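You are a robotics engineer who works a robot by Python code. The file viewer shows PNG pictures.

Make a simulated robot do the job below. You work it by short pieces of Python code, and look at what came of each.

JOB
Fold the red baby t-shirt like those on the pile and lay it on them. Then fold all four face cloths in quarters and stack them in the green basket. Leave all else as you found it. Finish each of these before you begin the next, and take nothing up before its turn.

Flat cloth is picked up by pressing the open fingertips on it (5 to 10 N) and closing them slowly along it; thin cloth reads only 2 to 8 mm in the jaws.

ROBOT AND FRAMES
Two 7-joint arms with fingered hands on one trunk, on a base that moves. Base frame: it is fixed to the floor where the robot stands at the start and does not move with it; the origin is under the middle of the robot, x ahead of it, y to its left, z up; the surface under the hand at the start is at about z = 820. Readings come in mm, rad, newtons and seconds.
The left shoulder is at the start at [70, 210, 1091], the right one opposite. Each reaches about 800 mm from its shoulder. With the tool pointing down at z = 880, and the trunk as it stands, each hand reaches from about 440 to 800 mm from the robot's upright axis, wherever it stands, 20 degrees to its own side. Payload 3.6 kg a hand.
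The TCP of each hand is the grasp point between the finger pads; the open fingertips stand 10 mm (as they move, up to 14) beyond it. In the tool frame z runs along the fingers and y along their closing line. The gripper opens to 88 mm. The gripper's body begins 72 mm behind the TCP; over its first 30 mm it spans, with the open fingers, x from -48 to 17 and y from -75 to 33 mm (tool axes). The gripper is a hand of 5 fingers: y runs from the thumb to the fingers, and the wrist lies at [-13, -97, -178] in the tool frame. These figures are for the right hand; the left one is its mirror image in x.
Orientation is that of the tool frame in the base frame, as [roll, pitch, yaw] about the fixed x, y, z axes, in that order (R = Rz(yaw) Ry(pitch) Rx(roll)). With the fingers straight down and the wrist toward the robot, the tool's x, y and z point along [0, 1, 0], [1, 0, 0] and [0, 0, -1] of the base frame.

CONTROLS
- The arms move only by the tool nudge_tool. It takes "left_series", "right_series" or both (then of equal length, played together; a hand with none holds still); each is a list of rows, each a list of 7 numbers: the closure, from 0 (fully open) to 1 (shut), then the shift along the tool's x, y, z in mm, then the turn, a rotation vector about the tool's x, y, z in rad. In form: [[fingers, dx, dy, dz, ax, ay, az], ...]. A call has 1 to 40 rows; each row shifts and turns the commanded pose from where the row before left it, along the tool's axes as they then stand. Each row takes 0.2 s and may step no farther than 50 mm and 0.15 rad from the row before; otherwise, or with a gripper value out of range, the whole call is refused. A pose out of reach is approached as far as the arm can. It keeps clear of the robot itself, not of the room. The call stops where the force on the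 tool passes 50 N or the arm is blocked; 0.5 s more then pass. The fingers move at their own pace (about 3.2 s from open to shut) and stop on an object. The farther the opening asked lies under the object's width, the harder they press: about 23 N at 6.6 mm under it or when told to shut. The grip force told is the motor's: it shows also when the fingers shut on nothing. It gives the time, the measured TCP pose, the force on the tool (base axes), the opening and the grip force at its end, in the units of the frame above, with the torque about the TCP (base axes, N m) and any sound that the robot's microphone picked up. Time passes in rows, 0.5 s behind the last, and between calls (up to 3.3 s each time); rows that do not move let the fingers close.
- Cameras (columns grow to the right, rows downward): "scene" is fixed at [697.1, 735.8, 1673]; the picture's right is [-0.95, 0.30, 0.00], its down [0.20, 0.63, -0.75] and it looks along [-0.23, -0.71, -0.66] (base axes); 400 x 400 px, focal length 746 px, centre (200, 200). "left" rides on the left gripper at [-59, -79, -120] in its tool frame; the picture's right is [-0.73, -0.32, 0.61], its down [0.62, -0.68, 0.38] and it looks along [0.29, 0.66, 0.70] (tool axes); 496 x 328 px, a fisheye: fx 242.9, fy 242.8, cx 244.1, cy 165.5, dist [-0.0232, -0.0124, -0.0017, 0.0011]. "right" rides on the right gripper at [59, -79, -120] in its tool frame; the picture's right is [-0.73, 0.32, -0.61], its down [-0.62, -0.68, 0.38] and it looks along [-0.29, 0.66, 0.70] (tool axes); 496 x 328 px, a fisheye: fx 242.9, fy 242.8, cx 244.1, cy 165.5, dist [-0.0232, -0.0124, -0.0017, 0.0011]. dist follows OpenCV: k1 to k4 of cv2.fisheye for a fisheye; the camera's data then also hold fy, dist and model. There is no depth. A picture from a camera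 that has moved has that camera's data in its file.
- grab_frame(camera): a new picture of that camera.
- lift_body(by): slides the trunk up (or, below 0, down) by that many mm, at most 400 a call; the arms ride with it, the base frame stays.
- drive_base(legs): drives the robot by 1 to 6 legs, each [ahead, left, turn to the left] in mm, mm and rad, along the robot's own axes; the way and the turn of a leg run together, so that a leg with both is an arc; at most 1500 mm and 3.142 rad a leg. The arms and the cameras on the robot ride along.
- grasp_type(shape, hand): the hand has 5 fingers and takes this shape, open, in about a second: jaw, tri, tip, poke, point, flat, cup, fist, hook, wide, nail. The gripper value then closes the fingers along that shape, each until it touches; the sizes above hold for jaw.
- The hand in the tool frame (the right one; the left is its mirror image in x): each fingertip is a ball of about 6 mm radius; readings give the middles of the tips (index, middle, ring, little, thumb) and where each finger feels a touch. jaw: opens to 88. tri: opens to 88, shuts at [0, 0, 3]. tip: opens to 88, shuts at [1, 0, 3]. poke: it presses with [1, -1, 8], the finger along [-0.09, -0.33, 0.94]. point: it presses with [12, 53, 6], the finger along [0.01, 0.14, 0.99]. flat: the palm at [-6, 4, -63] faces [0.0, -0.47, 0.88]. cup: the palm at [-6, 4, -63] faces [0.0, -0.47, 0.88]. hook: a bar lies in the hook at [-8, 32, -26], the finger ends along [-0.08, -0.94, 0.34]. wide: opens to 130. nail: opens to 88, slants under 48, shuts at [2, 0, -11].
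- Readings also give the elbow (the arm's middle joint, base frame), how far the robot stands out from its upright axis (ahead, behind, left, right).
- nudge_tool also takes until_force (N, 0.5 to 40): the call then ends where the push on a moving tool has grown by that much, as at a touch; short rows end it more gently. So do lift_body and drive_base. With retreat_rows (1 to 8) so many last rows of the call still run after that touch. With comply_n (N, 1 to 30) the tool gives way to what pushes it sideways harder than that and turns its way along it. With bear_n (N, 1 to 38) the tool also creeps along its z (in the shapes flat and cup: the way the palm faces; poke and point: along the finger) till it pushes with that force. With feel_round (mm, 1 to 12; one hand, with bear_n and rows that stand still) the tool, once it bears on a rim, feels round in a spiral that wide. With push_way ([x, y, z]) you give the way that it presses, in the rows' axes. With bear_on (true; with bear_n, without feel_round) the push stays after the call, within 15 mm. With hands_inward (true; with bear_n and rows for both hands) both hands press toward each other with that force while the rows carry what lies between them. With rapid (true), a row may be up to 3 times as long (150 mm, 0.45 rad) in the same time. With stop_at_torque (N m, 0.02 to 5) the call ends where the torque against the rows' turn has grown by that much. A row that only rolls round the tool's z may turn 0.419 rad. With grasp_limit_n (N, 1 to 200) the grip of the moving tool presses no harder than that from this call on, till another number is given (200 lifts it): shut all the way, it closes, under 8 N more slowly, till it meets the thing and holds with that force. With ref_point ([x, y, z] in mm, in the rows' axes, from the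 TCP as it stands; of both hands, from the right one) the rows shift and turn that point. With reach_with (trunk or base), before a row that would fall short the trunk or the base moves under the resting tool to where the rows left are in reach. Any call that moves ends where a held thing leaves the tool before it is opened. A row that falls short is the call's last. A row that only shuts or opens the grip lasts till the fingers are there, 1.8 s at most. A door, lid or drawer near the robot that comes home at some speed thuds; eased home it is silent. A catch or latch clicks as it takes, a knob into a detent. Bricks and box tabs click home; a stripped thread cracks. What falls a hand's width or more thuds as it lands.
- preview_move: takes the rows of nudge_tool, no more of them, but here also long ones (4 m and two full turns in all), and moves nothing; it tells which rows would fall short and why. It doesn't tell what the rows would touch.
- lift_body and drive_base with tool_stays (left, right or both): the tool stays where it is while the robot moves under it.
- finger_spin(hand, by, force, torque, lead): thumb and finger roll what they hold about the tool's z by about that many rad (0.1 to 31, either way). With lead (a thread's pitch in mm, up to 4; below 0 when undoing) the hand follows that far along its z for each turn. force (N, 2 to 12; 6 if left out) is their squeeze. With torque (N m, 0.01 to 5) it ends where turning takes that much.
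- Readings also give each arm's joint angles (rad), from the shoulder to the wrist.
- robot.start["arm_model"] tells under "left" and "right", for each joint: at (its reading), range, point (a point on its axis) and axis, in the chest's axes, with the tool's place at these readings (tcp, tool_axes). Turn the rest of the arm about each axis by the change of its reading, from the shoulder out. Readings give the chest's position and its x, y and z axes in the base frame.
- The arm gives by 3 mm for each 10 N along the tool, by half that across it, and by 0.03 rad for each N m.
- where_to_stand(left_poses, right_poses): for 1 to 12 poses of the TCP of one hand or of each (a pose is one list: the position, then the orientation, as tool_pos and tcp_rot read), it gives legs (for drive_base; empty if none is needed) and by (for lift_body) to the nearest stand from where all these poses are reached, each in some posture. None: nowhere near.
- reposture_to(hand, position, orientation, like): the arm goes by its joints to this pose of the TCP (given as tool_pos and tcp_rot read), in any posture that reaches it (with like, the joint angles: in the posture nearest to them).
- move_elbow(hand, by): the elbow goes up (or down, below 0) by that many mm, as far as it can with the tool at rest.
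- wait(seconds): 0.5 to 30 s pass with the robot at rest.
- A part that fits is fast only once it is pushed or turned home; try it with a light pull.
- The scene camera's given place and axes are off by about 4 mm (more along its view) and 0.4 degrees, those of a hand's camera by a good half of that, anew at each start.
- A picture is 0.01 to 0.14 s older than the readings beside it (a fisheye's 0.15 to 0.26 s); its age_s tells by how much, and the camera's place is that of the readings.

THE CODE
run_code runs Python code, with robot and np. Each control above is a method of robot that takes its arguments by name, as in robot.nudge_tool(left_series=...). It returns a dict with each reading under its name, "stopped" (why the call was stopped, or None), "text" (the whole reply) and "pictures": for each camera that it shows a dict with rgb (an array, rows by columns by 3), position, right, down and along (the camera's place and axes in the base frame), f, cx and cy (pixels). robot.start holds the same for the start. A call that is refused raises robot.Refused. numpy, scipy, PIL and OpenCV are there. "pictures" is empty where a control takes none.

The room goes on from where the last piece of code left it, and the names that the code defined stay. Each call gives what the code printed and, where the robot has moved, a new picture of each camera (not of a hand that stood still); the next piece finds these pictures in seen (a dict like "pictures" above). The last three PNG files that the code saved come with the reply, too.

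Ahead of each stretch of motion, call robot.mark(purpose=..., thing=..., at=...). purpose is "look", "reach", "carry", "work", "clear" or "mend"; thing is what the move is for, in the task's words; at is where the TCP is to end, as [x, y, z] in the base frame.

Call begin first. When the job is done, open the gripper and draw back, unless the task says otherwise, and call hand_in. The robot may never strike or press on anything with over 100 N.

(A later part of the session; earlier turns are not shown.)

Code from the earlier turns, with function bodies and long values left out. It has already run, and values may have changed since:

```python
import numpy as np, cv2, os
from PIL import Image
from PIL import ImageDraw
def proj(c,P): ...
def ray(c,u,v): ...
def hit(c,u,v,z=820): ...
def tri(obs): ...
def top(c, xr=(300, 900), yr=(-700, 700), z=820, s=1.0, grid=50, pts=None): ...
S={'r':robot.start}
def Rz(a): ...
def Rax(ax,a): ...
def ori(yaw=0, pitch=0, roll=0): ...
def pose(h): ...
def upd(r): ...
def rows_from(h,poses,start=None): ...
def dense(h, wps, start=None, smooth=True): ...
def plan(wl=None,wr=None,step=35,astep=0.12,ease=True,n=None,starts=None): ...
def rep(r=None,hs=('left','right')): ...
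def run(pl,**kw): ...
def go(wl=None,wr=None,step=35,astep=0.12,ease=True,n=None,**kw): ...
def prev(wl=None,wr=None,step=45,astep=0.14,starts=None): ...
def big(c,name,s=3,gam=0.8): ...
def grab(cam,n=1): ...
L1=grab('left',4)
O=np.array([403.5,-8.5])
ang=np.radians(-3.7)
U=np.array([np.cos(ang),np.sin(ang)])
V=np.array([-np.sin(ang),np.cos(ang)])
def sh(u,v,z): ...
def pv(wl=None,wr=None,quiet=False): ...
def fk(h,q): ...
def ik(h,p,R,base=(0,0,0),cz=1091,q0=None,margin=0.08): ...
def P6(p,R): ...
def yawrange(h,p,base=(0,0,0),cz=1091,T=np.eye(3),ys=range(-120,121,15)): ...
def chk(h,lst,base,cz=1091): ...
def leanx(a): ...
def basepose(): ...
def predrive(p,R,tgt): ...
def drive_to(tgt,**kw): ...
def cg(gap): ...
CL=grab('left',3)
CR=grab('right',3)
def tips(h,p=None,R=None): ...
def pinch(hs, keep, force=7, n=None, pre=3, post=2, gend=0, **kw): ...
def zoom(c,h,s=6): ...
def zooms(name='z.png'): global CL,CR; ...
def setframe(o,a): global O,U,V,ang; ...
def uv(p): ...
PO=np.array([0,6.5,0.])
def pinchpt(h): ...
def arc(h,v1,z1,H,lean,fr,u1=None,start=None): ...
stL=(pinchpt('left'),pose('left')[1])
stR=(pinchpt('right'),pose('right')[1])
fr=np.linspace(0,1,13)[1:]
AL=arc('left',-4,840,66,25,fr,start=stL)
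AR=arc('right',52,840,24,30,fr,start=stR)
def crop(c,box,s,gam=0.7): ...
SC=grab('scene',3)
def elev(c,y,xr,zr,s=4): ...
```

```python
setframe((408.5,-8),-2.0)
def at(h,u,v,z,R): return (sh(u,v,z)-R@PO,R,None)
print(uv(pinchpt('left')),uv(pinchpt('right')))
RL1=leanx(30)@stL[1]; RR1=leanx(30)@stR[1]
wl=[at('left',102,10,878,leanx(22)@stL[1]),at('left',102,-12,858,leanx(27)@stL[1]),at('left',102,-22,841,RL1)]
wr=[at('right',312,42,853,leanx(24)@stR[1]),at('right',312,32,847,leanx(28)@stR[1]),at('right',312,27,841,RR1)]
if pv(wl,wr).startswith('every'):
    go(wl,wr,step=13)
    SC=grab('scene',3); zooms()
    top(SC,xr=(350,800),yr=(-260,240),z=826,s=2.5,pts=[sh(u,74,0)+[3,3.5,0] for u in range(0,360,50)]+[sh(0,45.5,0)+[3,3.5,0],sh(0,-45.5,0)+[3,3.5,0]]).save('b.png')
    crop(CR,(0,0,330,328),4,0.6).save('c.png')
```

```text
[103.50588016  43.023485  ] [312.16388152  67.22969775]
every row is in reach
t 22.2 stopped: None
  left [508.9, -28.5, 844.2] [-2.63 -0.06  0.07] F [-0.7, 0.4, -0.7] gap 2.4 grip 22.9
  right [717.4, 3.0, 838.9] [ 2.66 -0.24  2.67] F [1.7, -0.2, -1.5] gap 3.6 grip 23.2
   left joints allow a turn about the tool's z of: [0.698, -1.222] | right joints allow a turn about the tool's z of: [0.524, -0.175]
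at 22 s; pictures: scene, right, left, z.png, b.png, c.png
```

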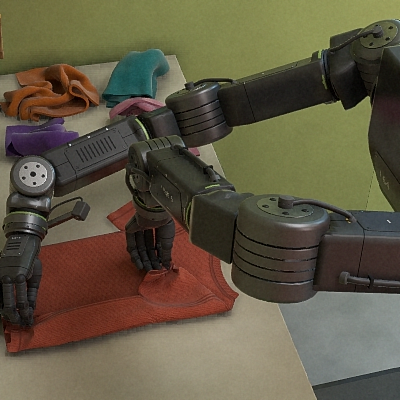

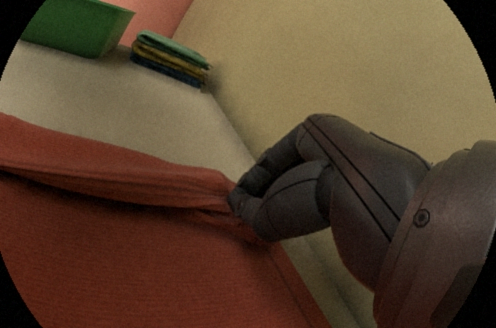

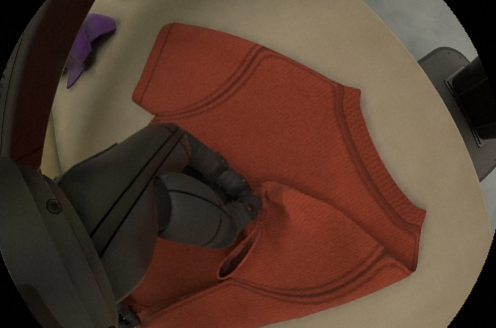

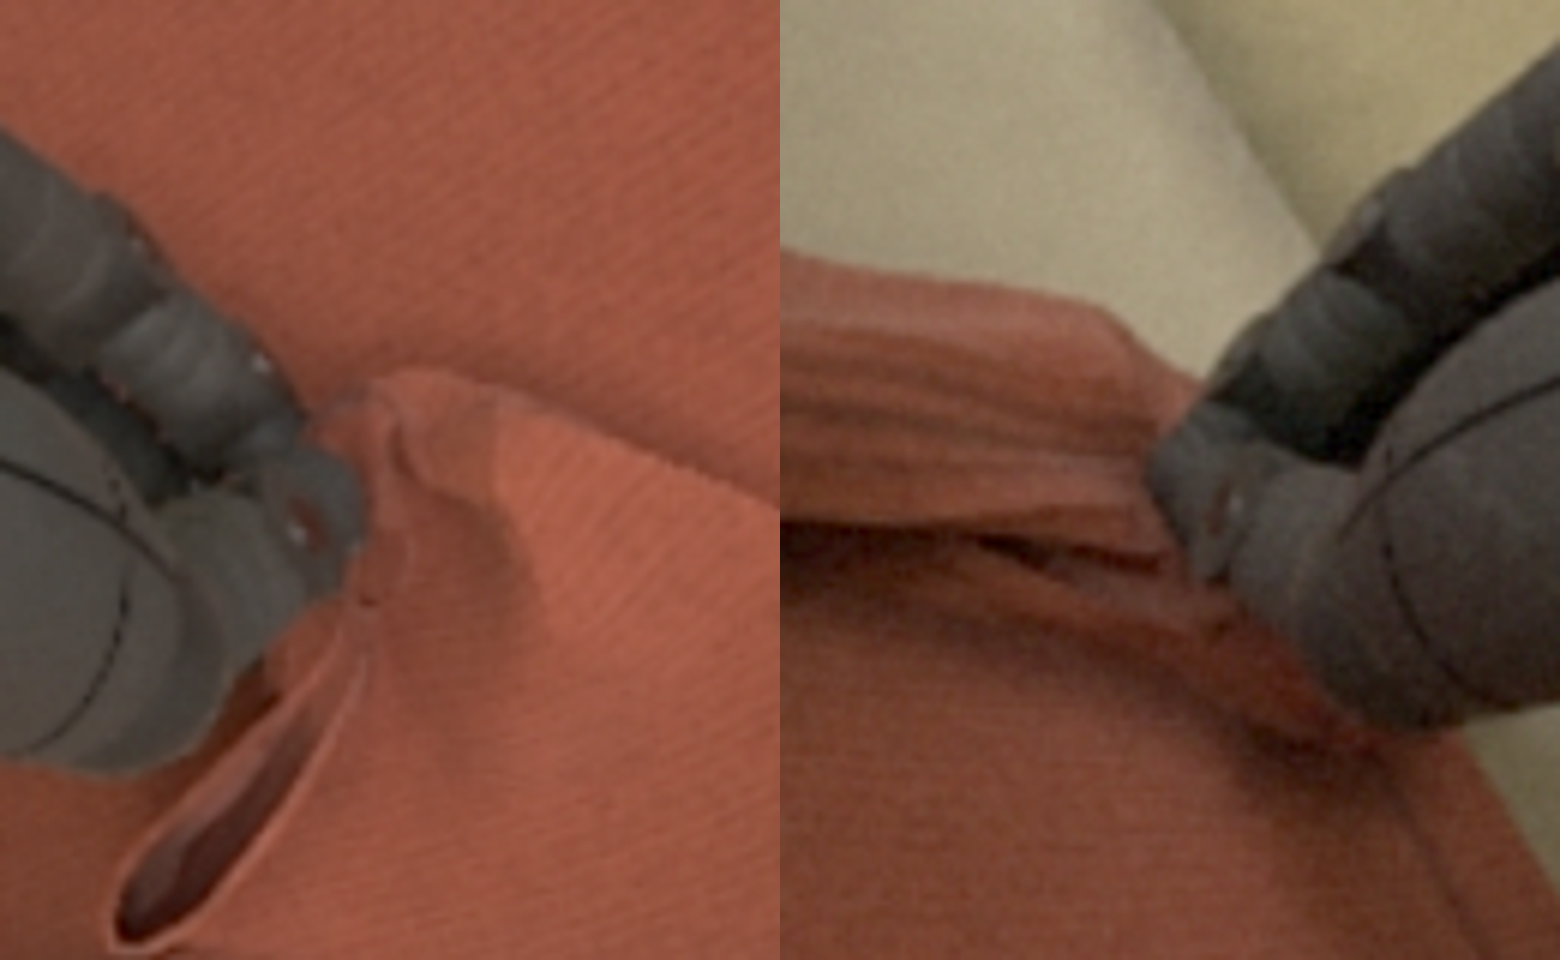

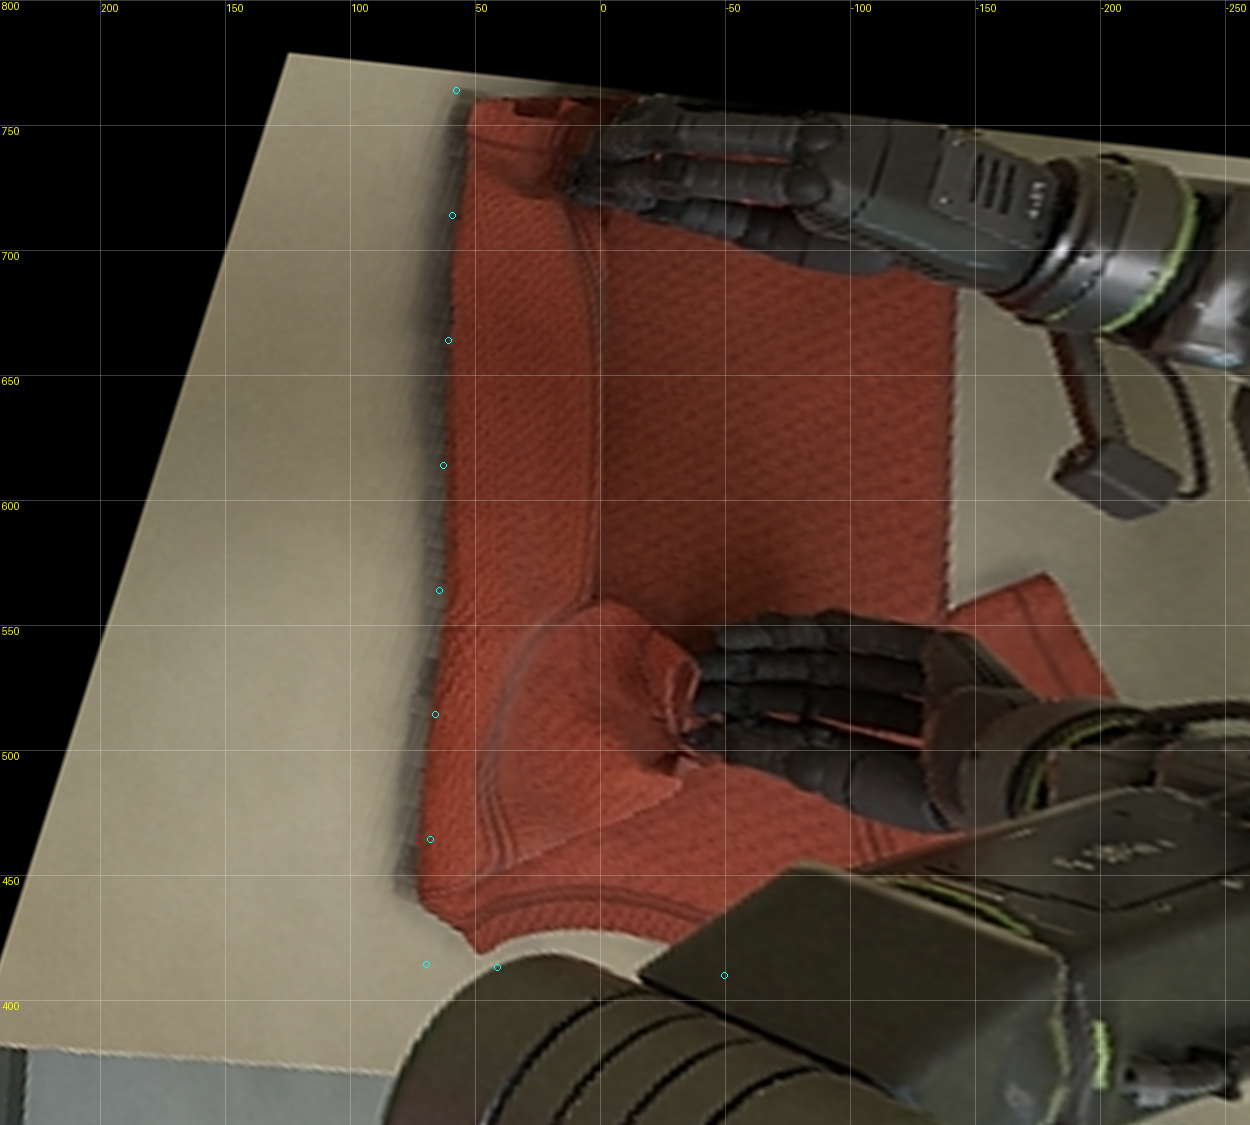

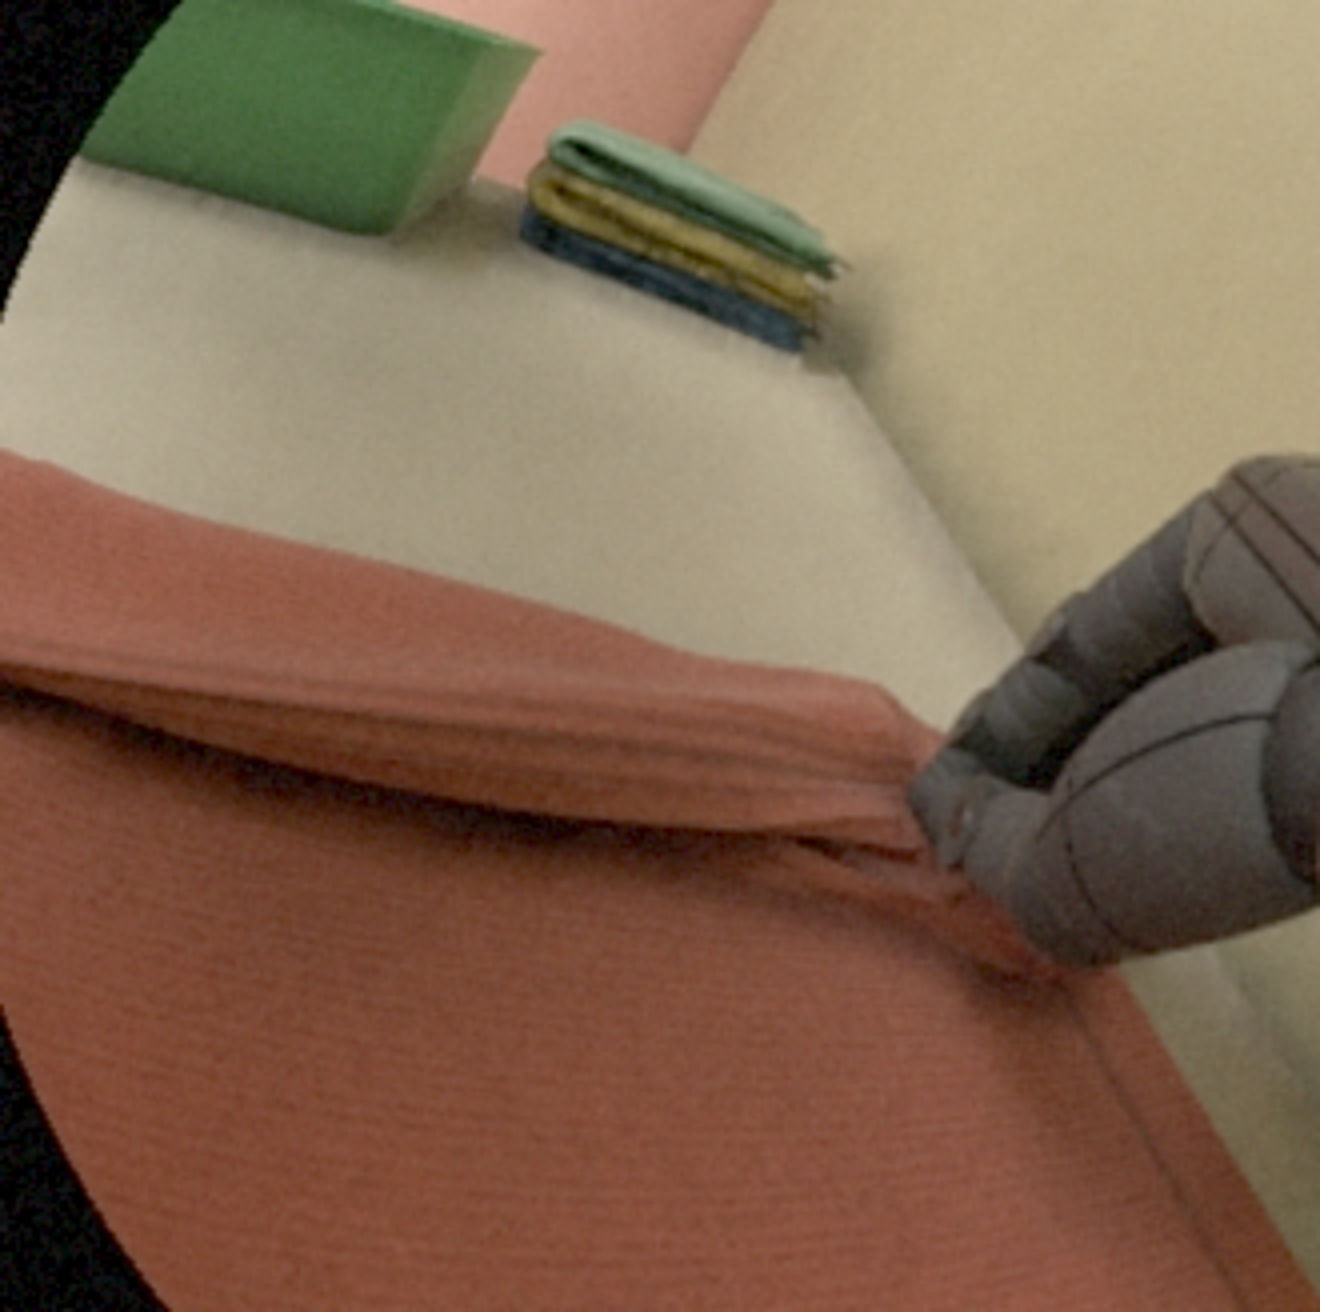

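```python
pL,RLc=pose('left'); pR,RRc=pose('right'); v3=np.r_[V,0]; Z=np.array([0,0,1.])
robot.mark(purpose='clear',thing='red t-shirt, left side',at=[float(v) for v in pL-20*v3+70*Z])
def seq(p,R,lst): return [(p+d,R,g) for d,g in lst]
pl={'left':seq(pL,RLc,[(0*Z,cg(10)),(-2*v3,cg(16)),(-5*v3+1*Z,cg(22)),(-8*v3+2*Z,cg(26)),(-12*v3+5*Z,cg(26)),(-17*v3+14*Z,cg(26)),(-22*v3+35*Z,cg(26)),(-25*v3+60*Z,cg(26)),(-25*v3+75*Z,cg(26))]),
    'right':seq(pR,RRc,[(1*Z,cg(10)),(-2*v3+3*Z,cg(16)),(-4*v3+5*Z,cg(22)),(-6*v3+7*Z,cg(26)),(-9*v3+11*Z,cg(26)),(-14*v3+20*Z,cg(26)),(-24*v3+40*Z,cg(26)),(-40*v3+62*Z,cg(26)),(-55*v3+75*Z,cg(26))])}
run(pl)
SC=grab('scene',3); CL=grab('left',2); CR=grab('right',2)
top(SC,xr=(350,800),yr=(-260,240),z=826,s=2.5).save('a.png')
crop(CR,(0,0,330,328),4,0.6).save('b.png'); crop(CL,(100,20,496,328),3.5).save('c.png')
```

```text
t 24.7 stopped: None
  left [508.0, -52.9, 918.6] [-2.63 -0.06  0.07] F [-0.5, 0.5, -1.2] gap 24.5 grip 0.1
  right [715.4, -51.7, 913.4] [ 2.66 -0.24  2.68] F [1.6, -0.2, -1.8] gap 24.5 grip 0.0
   left joints allow a turn about the tool's z of: [0.524, -1.047] | right joints allow a turn about the tool's z of: [2.618, -0.349]
at 25 s; pictures: scene, right, left, a.png, b.png, c.png
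```

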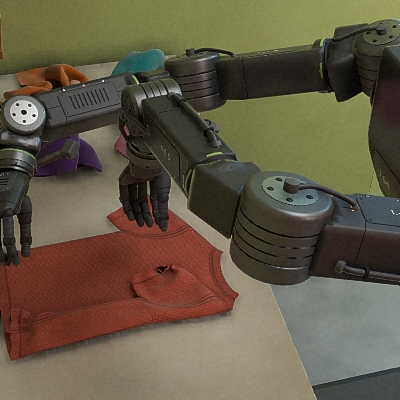

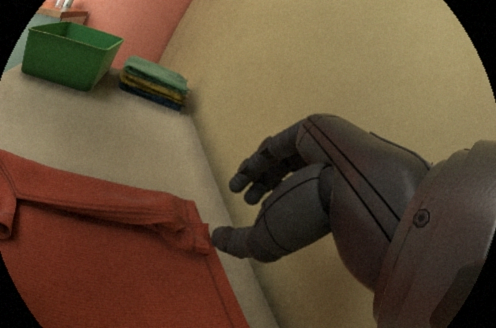

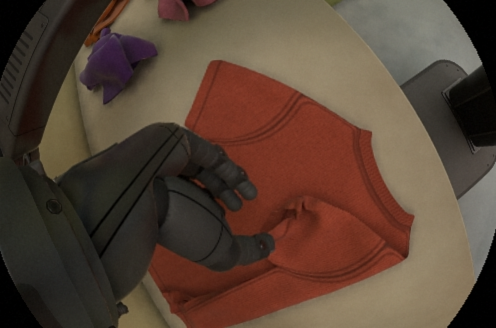

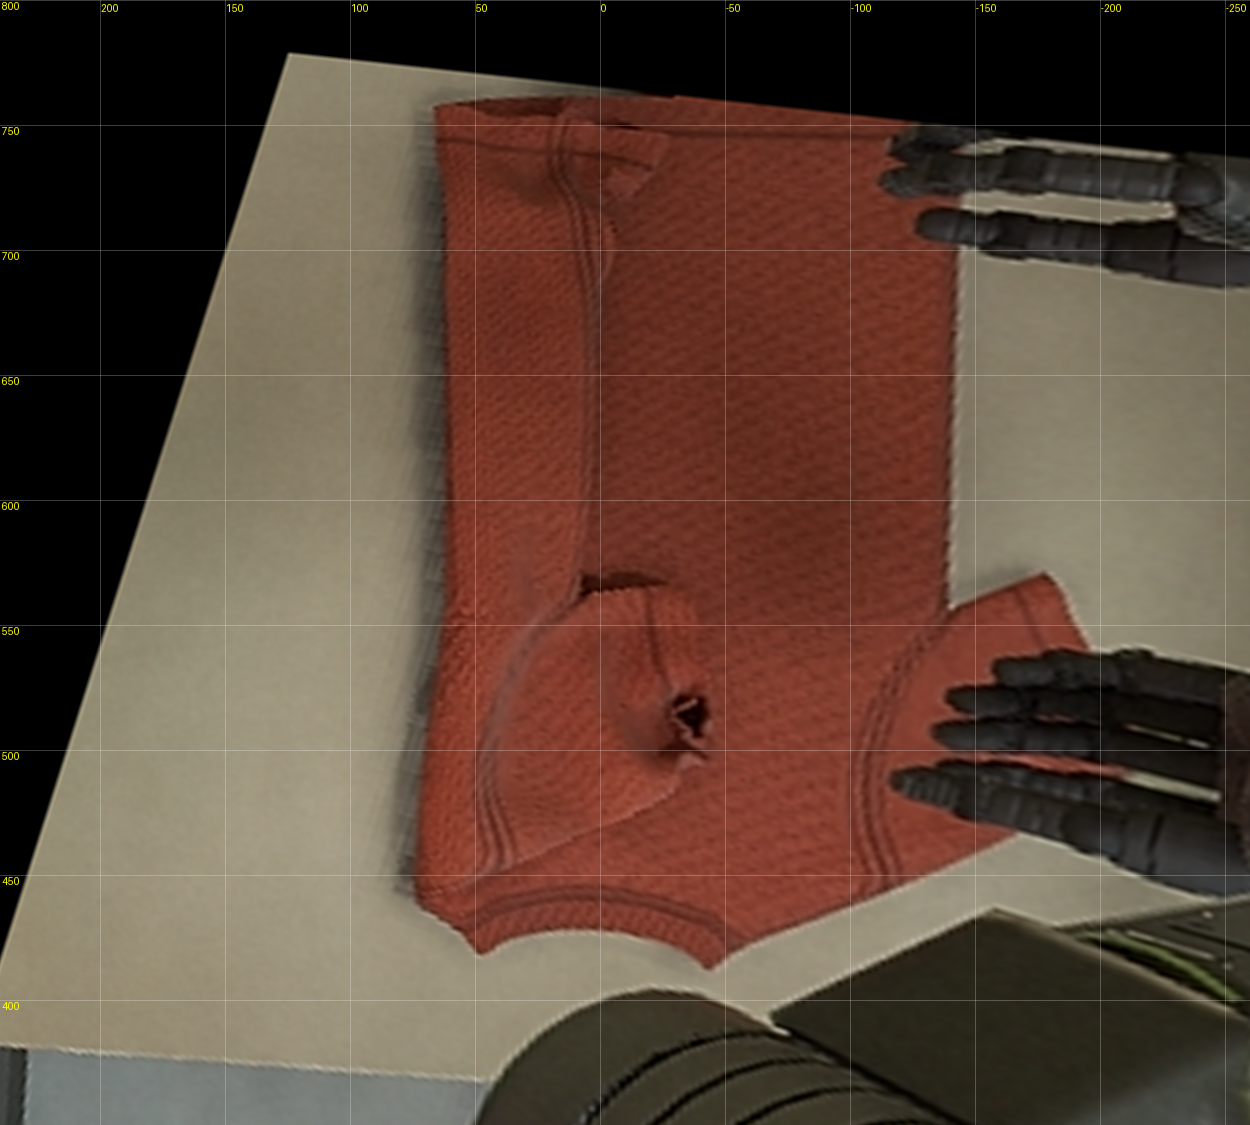

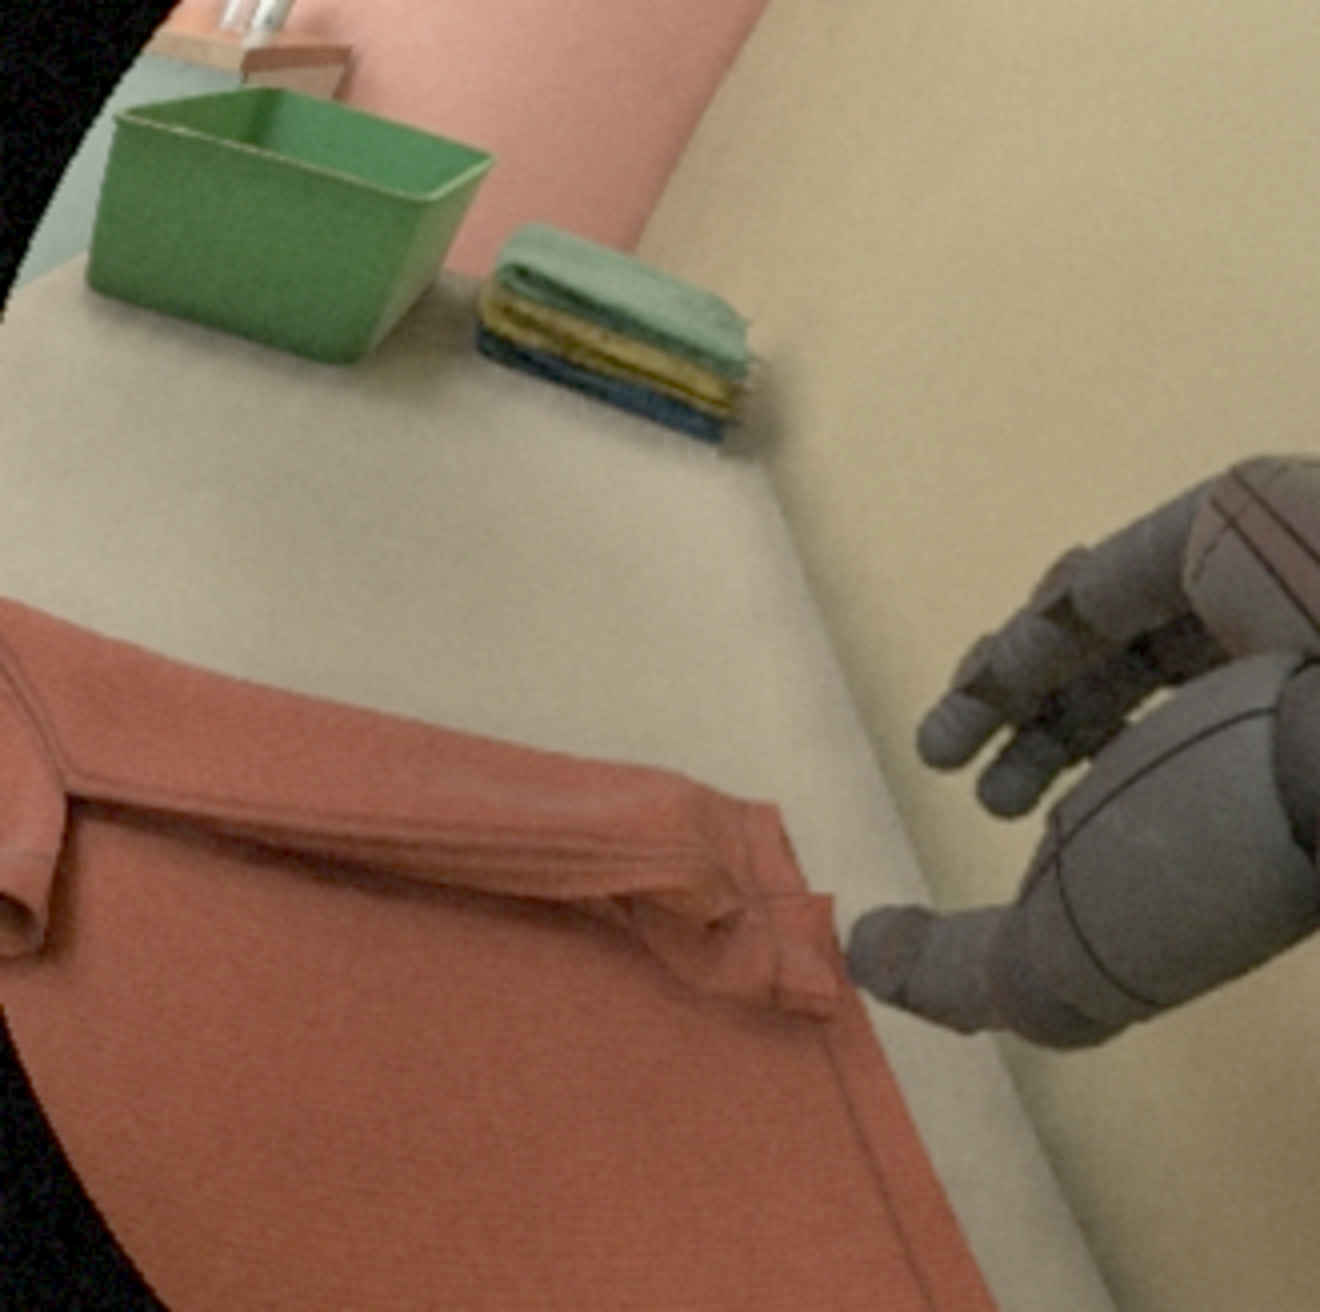

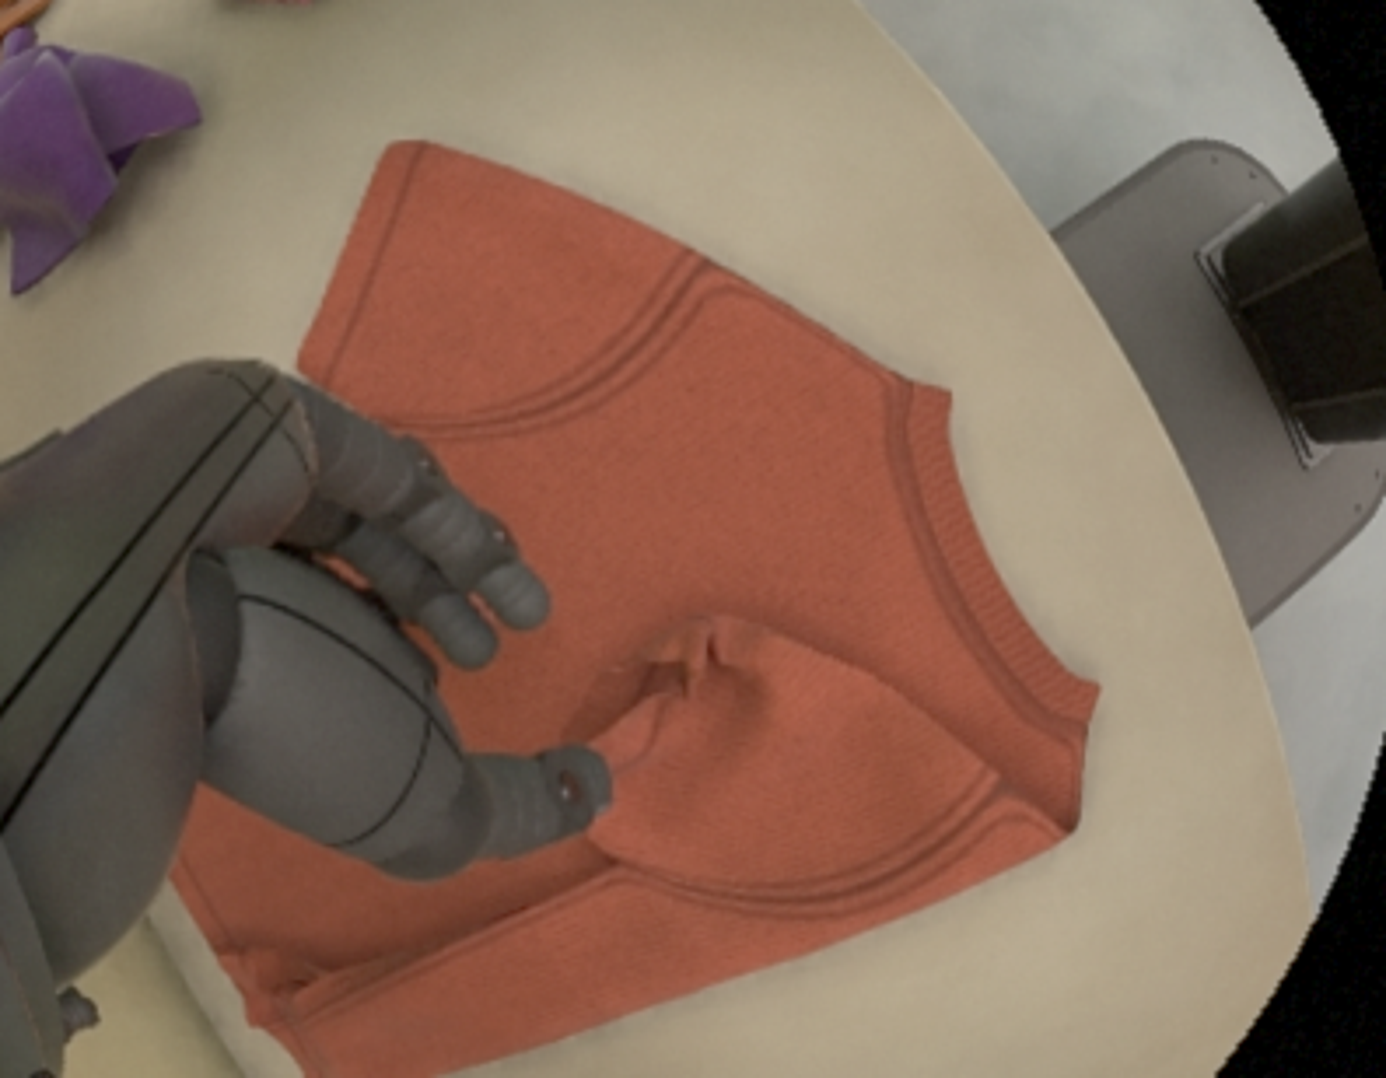

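```python
setframe((411,-6),-1.8)
tgt=(57,-82,-3.3)
RRs=ori(79.5); RLh=ori(-64)
b=chk('left',[(sh(318,-116,830),RLh),(sh(312,-20,840),leanx(-30)@RLh)],tgt); b=chk('right',[(sh(100,-186,830),RRs),(sh(100,18,842),leanx(-30)@RRs)],tgt)
pl,Rl=predrive(sh(318,-114,880),RLh,tgt); pr,Rr=predrive(sh(100,-186,888),RRs,tgt)
wl=[([565,75,930],ori(-75),cg(22)),([690,85,912],ori(-66)),(pl,Rl)]
wr=[([655,-170,925],leanx(12)@ori(66),cg(22)),([545,-115,912],ori(74)),(pr,Rr)]
t=pv(wl,wr)
if t.startswith('every'):
    robot.mark(purpose='reach',thing='red t-shirt, right sleeve and hem corner',at=[float(v) for v in sh(100,-186,831)])
    go(wl,wr,step=42,astep=0.135)
    drive_to(tgt)
    CL=grab('left',2); CR=grab('right',2)
    a=top(CL,xr=(600,820),yr=(-250,-10),z=822,s=3,pts=tips('left')); b=top(CR,xr=(400,620),yr=(-280,-40),z=822,s=3,pts=tips('right'))
    Image.fromarray(np.hstack([np.array(a),np.array(b)])).save('a.png')
```

```text
left [ 725. -132.  830.] err 0.0 0.000 q [ 1.35  0.09 -1.37  0.66  1.65 -0.96 -0.62] elbow [ 441.  106. 1032.] wrist [ 694.  -39. 1008.]
   left [722. -36. 840.] err 0.0 0.000 q [ 1.09  0.4  -0.95  0.81  2.03 -1.01 -1.04] elbow [411. 206. 972.] wrist [694. 133. 948.]
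   right [ 505. -195.  830.] err 0.0 0.000 q [ 1.37  0.86 -1.59  1.91  1.69 -0.87 -0.51] elbow [ 321. -521. 1047.] wrist [ 500. -293. 1008.]
   right [512.   9. 842.] err 0.0 0.000 q [ 1.59 -0.08 -1.75  1.35  1.56 -1.27 -0.03] elbow [ 421. -262. 1093.] wrist [ 509.   13. 1045.]
every row is in reach
t 28.3 stopped: None
  left [739.7, 52.8, 881.2] [-3.14 -0.    0.45] F [0.1, -0.8, 0.0] gap 22.4 grip 0.0
  right [519.1, -12.2, 887.4] [ 3.14 -0.    2.96] F [-0.7, -0.6, -0.2] gap 21.9 grip 0.1
   left joints allow a turn about the tool's z of: [0.175, -1.92] | right joints allow a turn about the tool's z of: [3.316, -1.396]
t 30.3 stopped: None
  left [724.1, -131.6, 881.7] [-3.14 -0.01  0.45] F [0.0, 0.3, 1.0] gap 22.4 grip 0.0
  right [503.6, -195.6, 887.4] [ 3.14 -0.    2.96] F [0.0, -0.4, -0.4] gap 21.9 grip 0.1
base [ 51.         -85.6         -3.32315521] [56.0, -84.2, 1091.7]
at 30 s; pictures: scene, right, left, a.png
```

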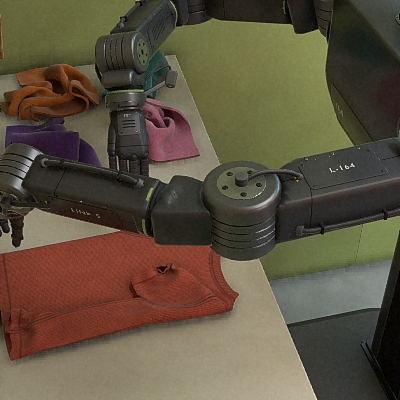

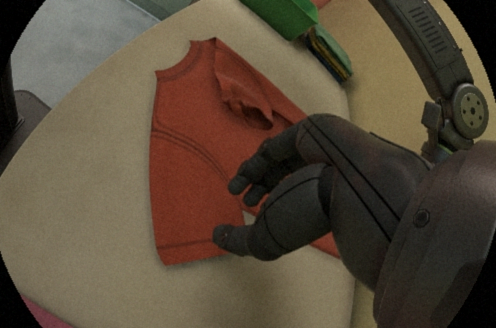

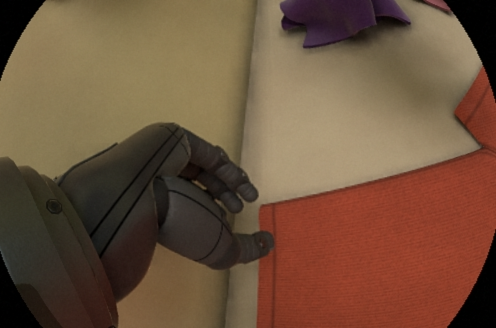

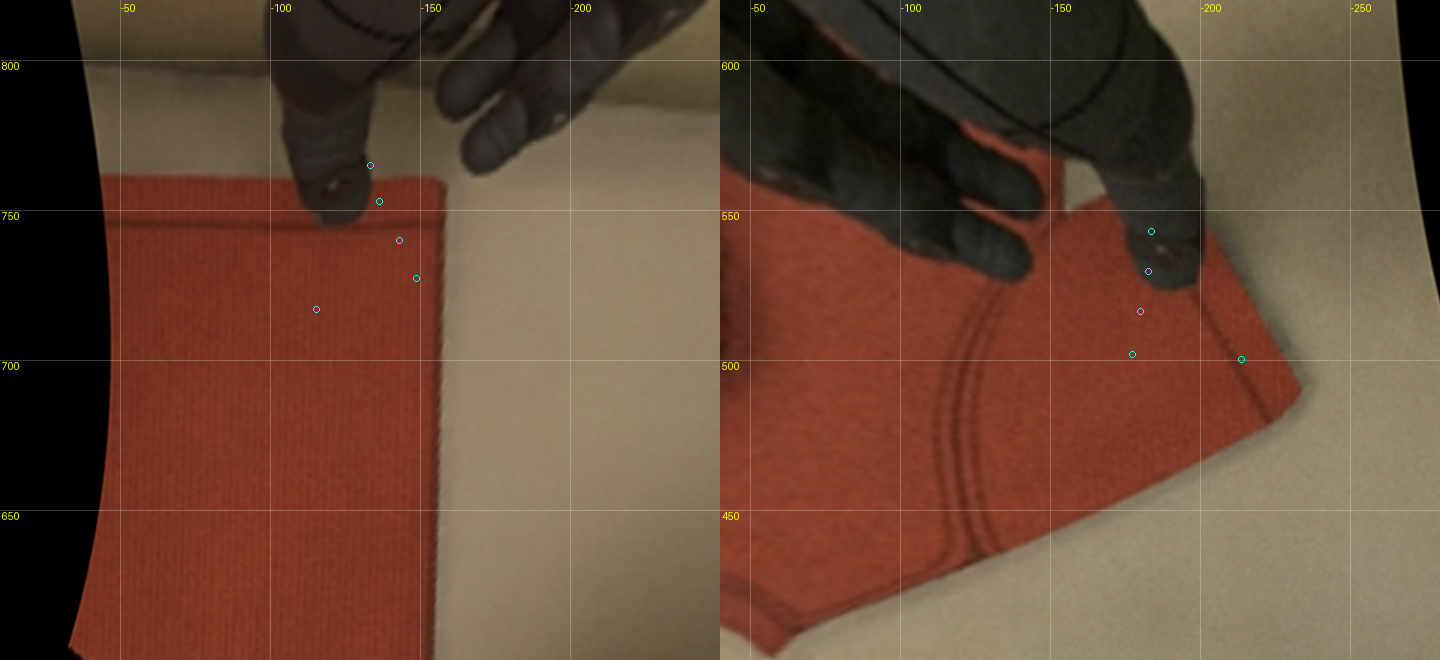

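```python
setframe((405.5,-12.5),-1.8)
SOFF=np.array([8,10,0.])
pl=np.array([724,-138,834.]); pr=np.array([503,-203,834.])
go([(pl+[0,0,20],RLh),(pl,RLh)],[(pr+[0,0,20],RRs),(pr,RRs)],step=16)
robot.mark(purpose='work',thing='red t-shirt, pinch the right side',at=[504,-195,830])
r=pinch(('left','right'),{'left':-1.7,'right':1.0},force=7,grasp_limit_n=12)
zooms()
SC=grab('scene',3)
top(SC,xr=(350,800),yr=(-260,240),z=826,s=2.5).save('a.png')
```

```text
t 31.8 stopped: None
  left [724.3, -137.2, 834.2] [3.14 0.   0.45] F [-0.2, -0.5, 0.3] gap 22.4 grip 0.1
  right [503.3, -202.7, 834.0] [3.14 0.   2.96] F [-0.7, -0.2, 0.6] gap 21.9 grip 0.0
   left joints allow a turn about the tool's z of: [0.175, -1.745] | right joints allow a turn about the tool's z of: [3.316, -1.745]
t 34.3 stopped: None
  left [716.9, -125.7, 830.0] [3.13 0.   0.45] F [0.2, -3.2, 9.5] gap 7.0 grip 12.5
  right [504.2, -194.2, 829.3] [3.14 0.   2.96] F [1.2, -1.2, 6.2] gap 7.8 grip 12.4
   left_mean force: [0.6, -2.63, 7.58] | right_mean force: [-0.12, -1.41, 5.98] | left joints allow a turn about the tool's z of: [0.175, -1.92] | right joints allow a turn about the tool's z of: [3.316, -1.745]
left [[-5.3, 9.1, 3.4], [9.8, 8.4, 3.1], [22.4, 5.7, -0.2], [35.6, 7.5, -9.9], [-1.5, -3.3, -0.3]]
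right [[5.3, 5.7, 2.3], [-9.2, 6.7, 1.2], [-23.0, 5.1, -0.1], [-35.9, 7.4, -10.5], [-0.1, 0.7, -1.0]]
at 34 s; pictures: scene, right, left, z.png, a.png
```

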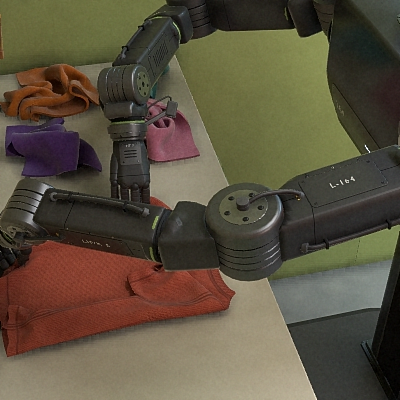

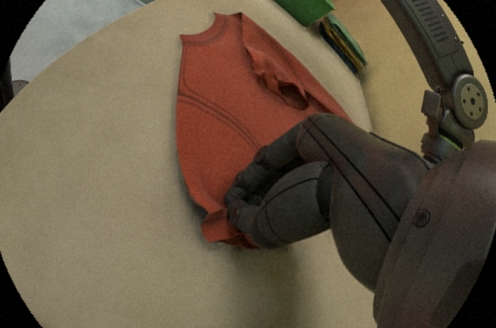

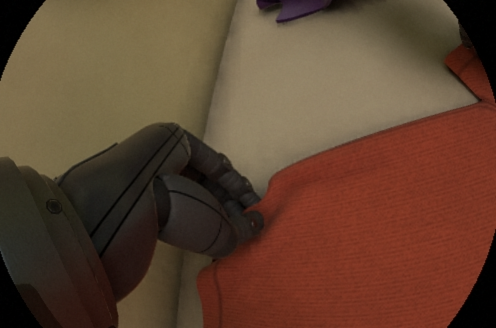

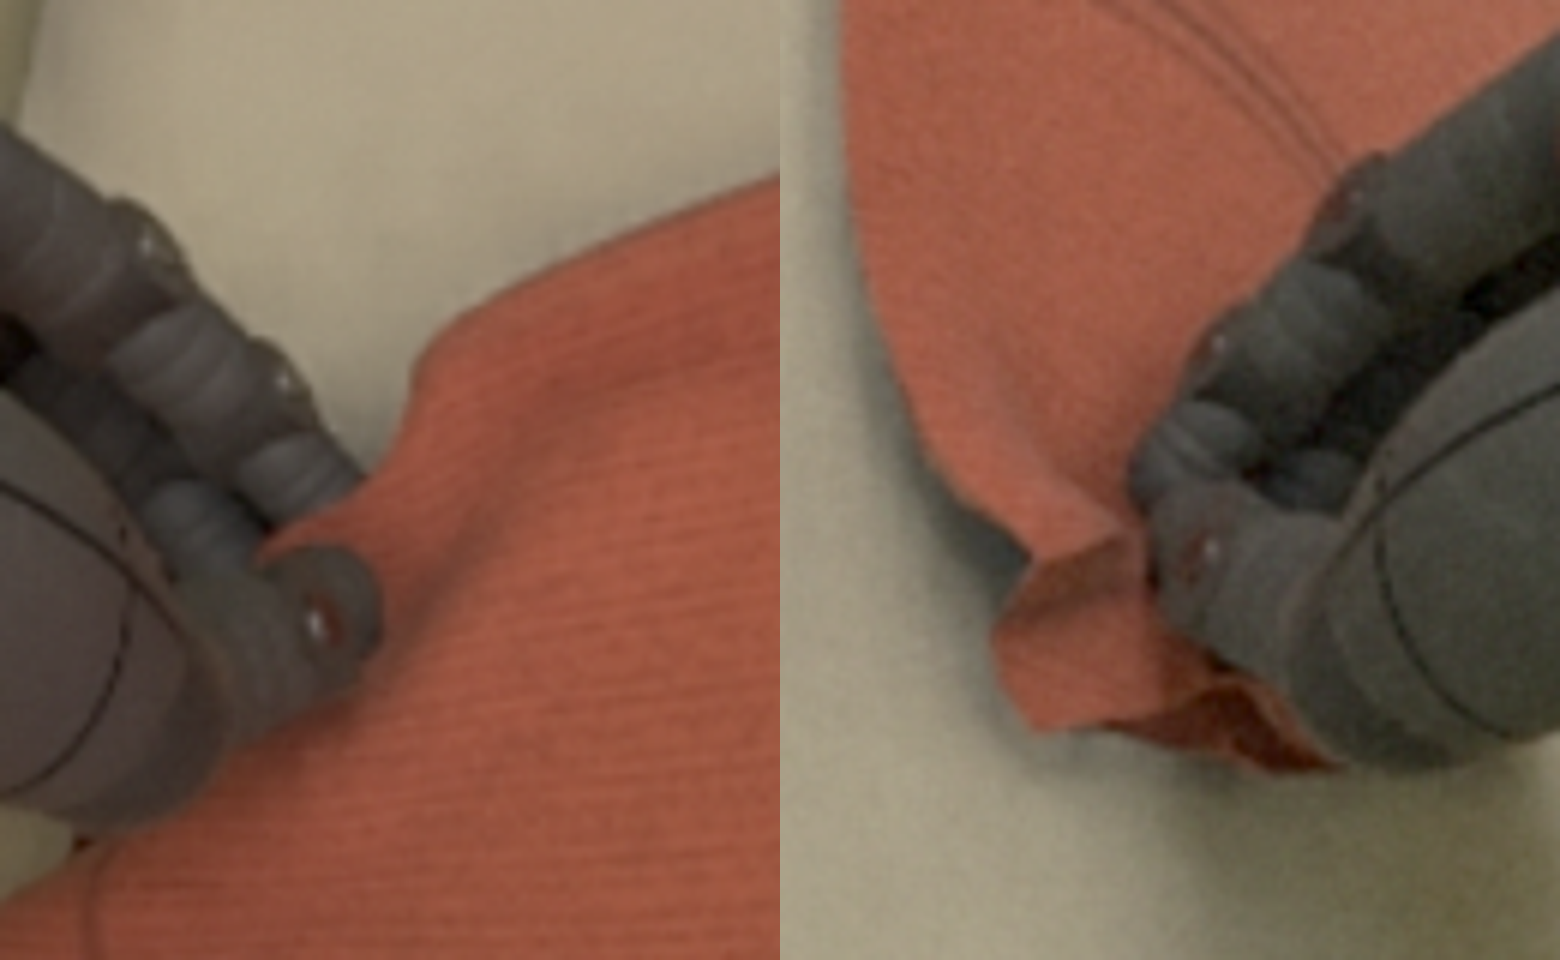

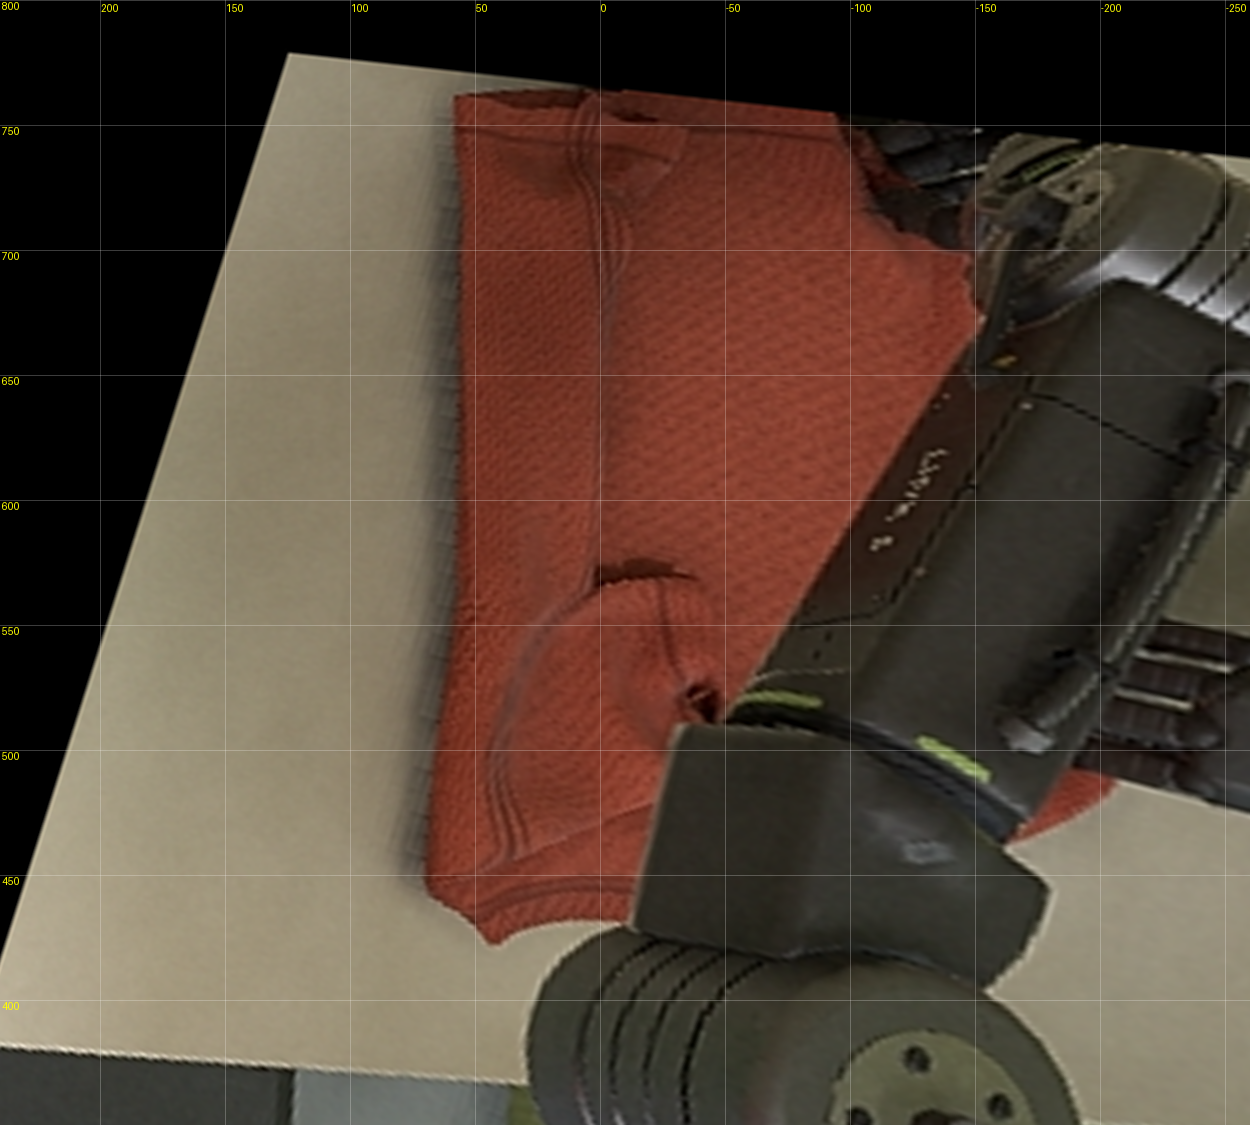

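```python
setframe((409.5,-17.5),-2.3)
PO=np.array([0,3.5,0.])
stL=(pinchpt('left'),pose('left')[1]); stR=(pinchpt('right'),pose('right')[1])
print(uv(stL[0]),uv(stR[0]))
fr=np.linspace(0,1,13)[1:]
AL=arc('left',-31,841,22,-30,fr,start=stL); AR=arc('right',26,850,66,-26,fr,start=stR)
t=pv(AL,AR)
if t.startswith('every'):
    robot.mark(purpose='work',thing='red t-shirt, fold the right side in',at=[float(v) for v in AR[-1][0]])
    go(AL,AR,step=17)
    SC=grab('scene',3); CL=grab('left',2); CR=grab('right',2)
    gp=[sh(u,s*74,0) for u in range(0,360,50) for s in (1,-1)]
    top(SC,xr=(350,800),yr=(-260,240),z=826,s=2.5,pts=[p+SOFF for p in gp]).save('a.png')
    a=top(CL,xr=(380,820),yr=(-200,100),z=826,s=2.2,pts=gp); b=top(CR,xr=(380,820),yr=(-200,100),z=826,s=2.2,pts=gp)
    Image.fromarray(np.hstack([np.array(a),np.array(b)])).save('b.png')
```

```text
[313.14224013 -98.86410835] [ 102.22573865 -169.29465752]
every row is in reach
t 35.6 stopped: stopped in row 4 (right hand): the held thing left the tool; the commanded pose is now the measured one
  left [718.3, -115.2, 839.3] [3.05 0.04 0.45] F [0.1, -0.4, 0.2] gap 4.9 grip 12.0
  right [505.7, -169.5, 866.6] [-3.05  0.02  2.96] F [-1.4, -0.5, 0.3] gap 0.0 grip 7.0
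   left joints allow a turn about the tool's z of: [0.175, -2.094] | right joints allow a turn about the tool's z of: [3.142, -1.396] | stopped in row 4 (right hand): the held thing left the tool; the commanded pose is now the measured one
at 36 s; pictures: scene, right, left, a.png, b.png
```

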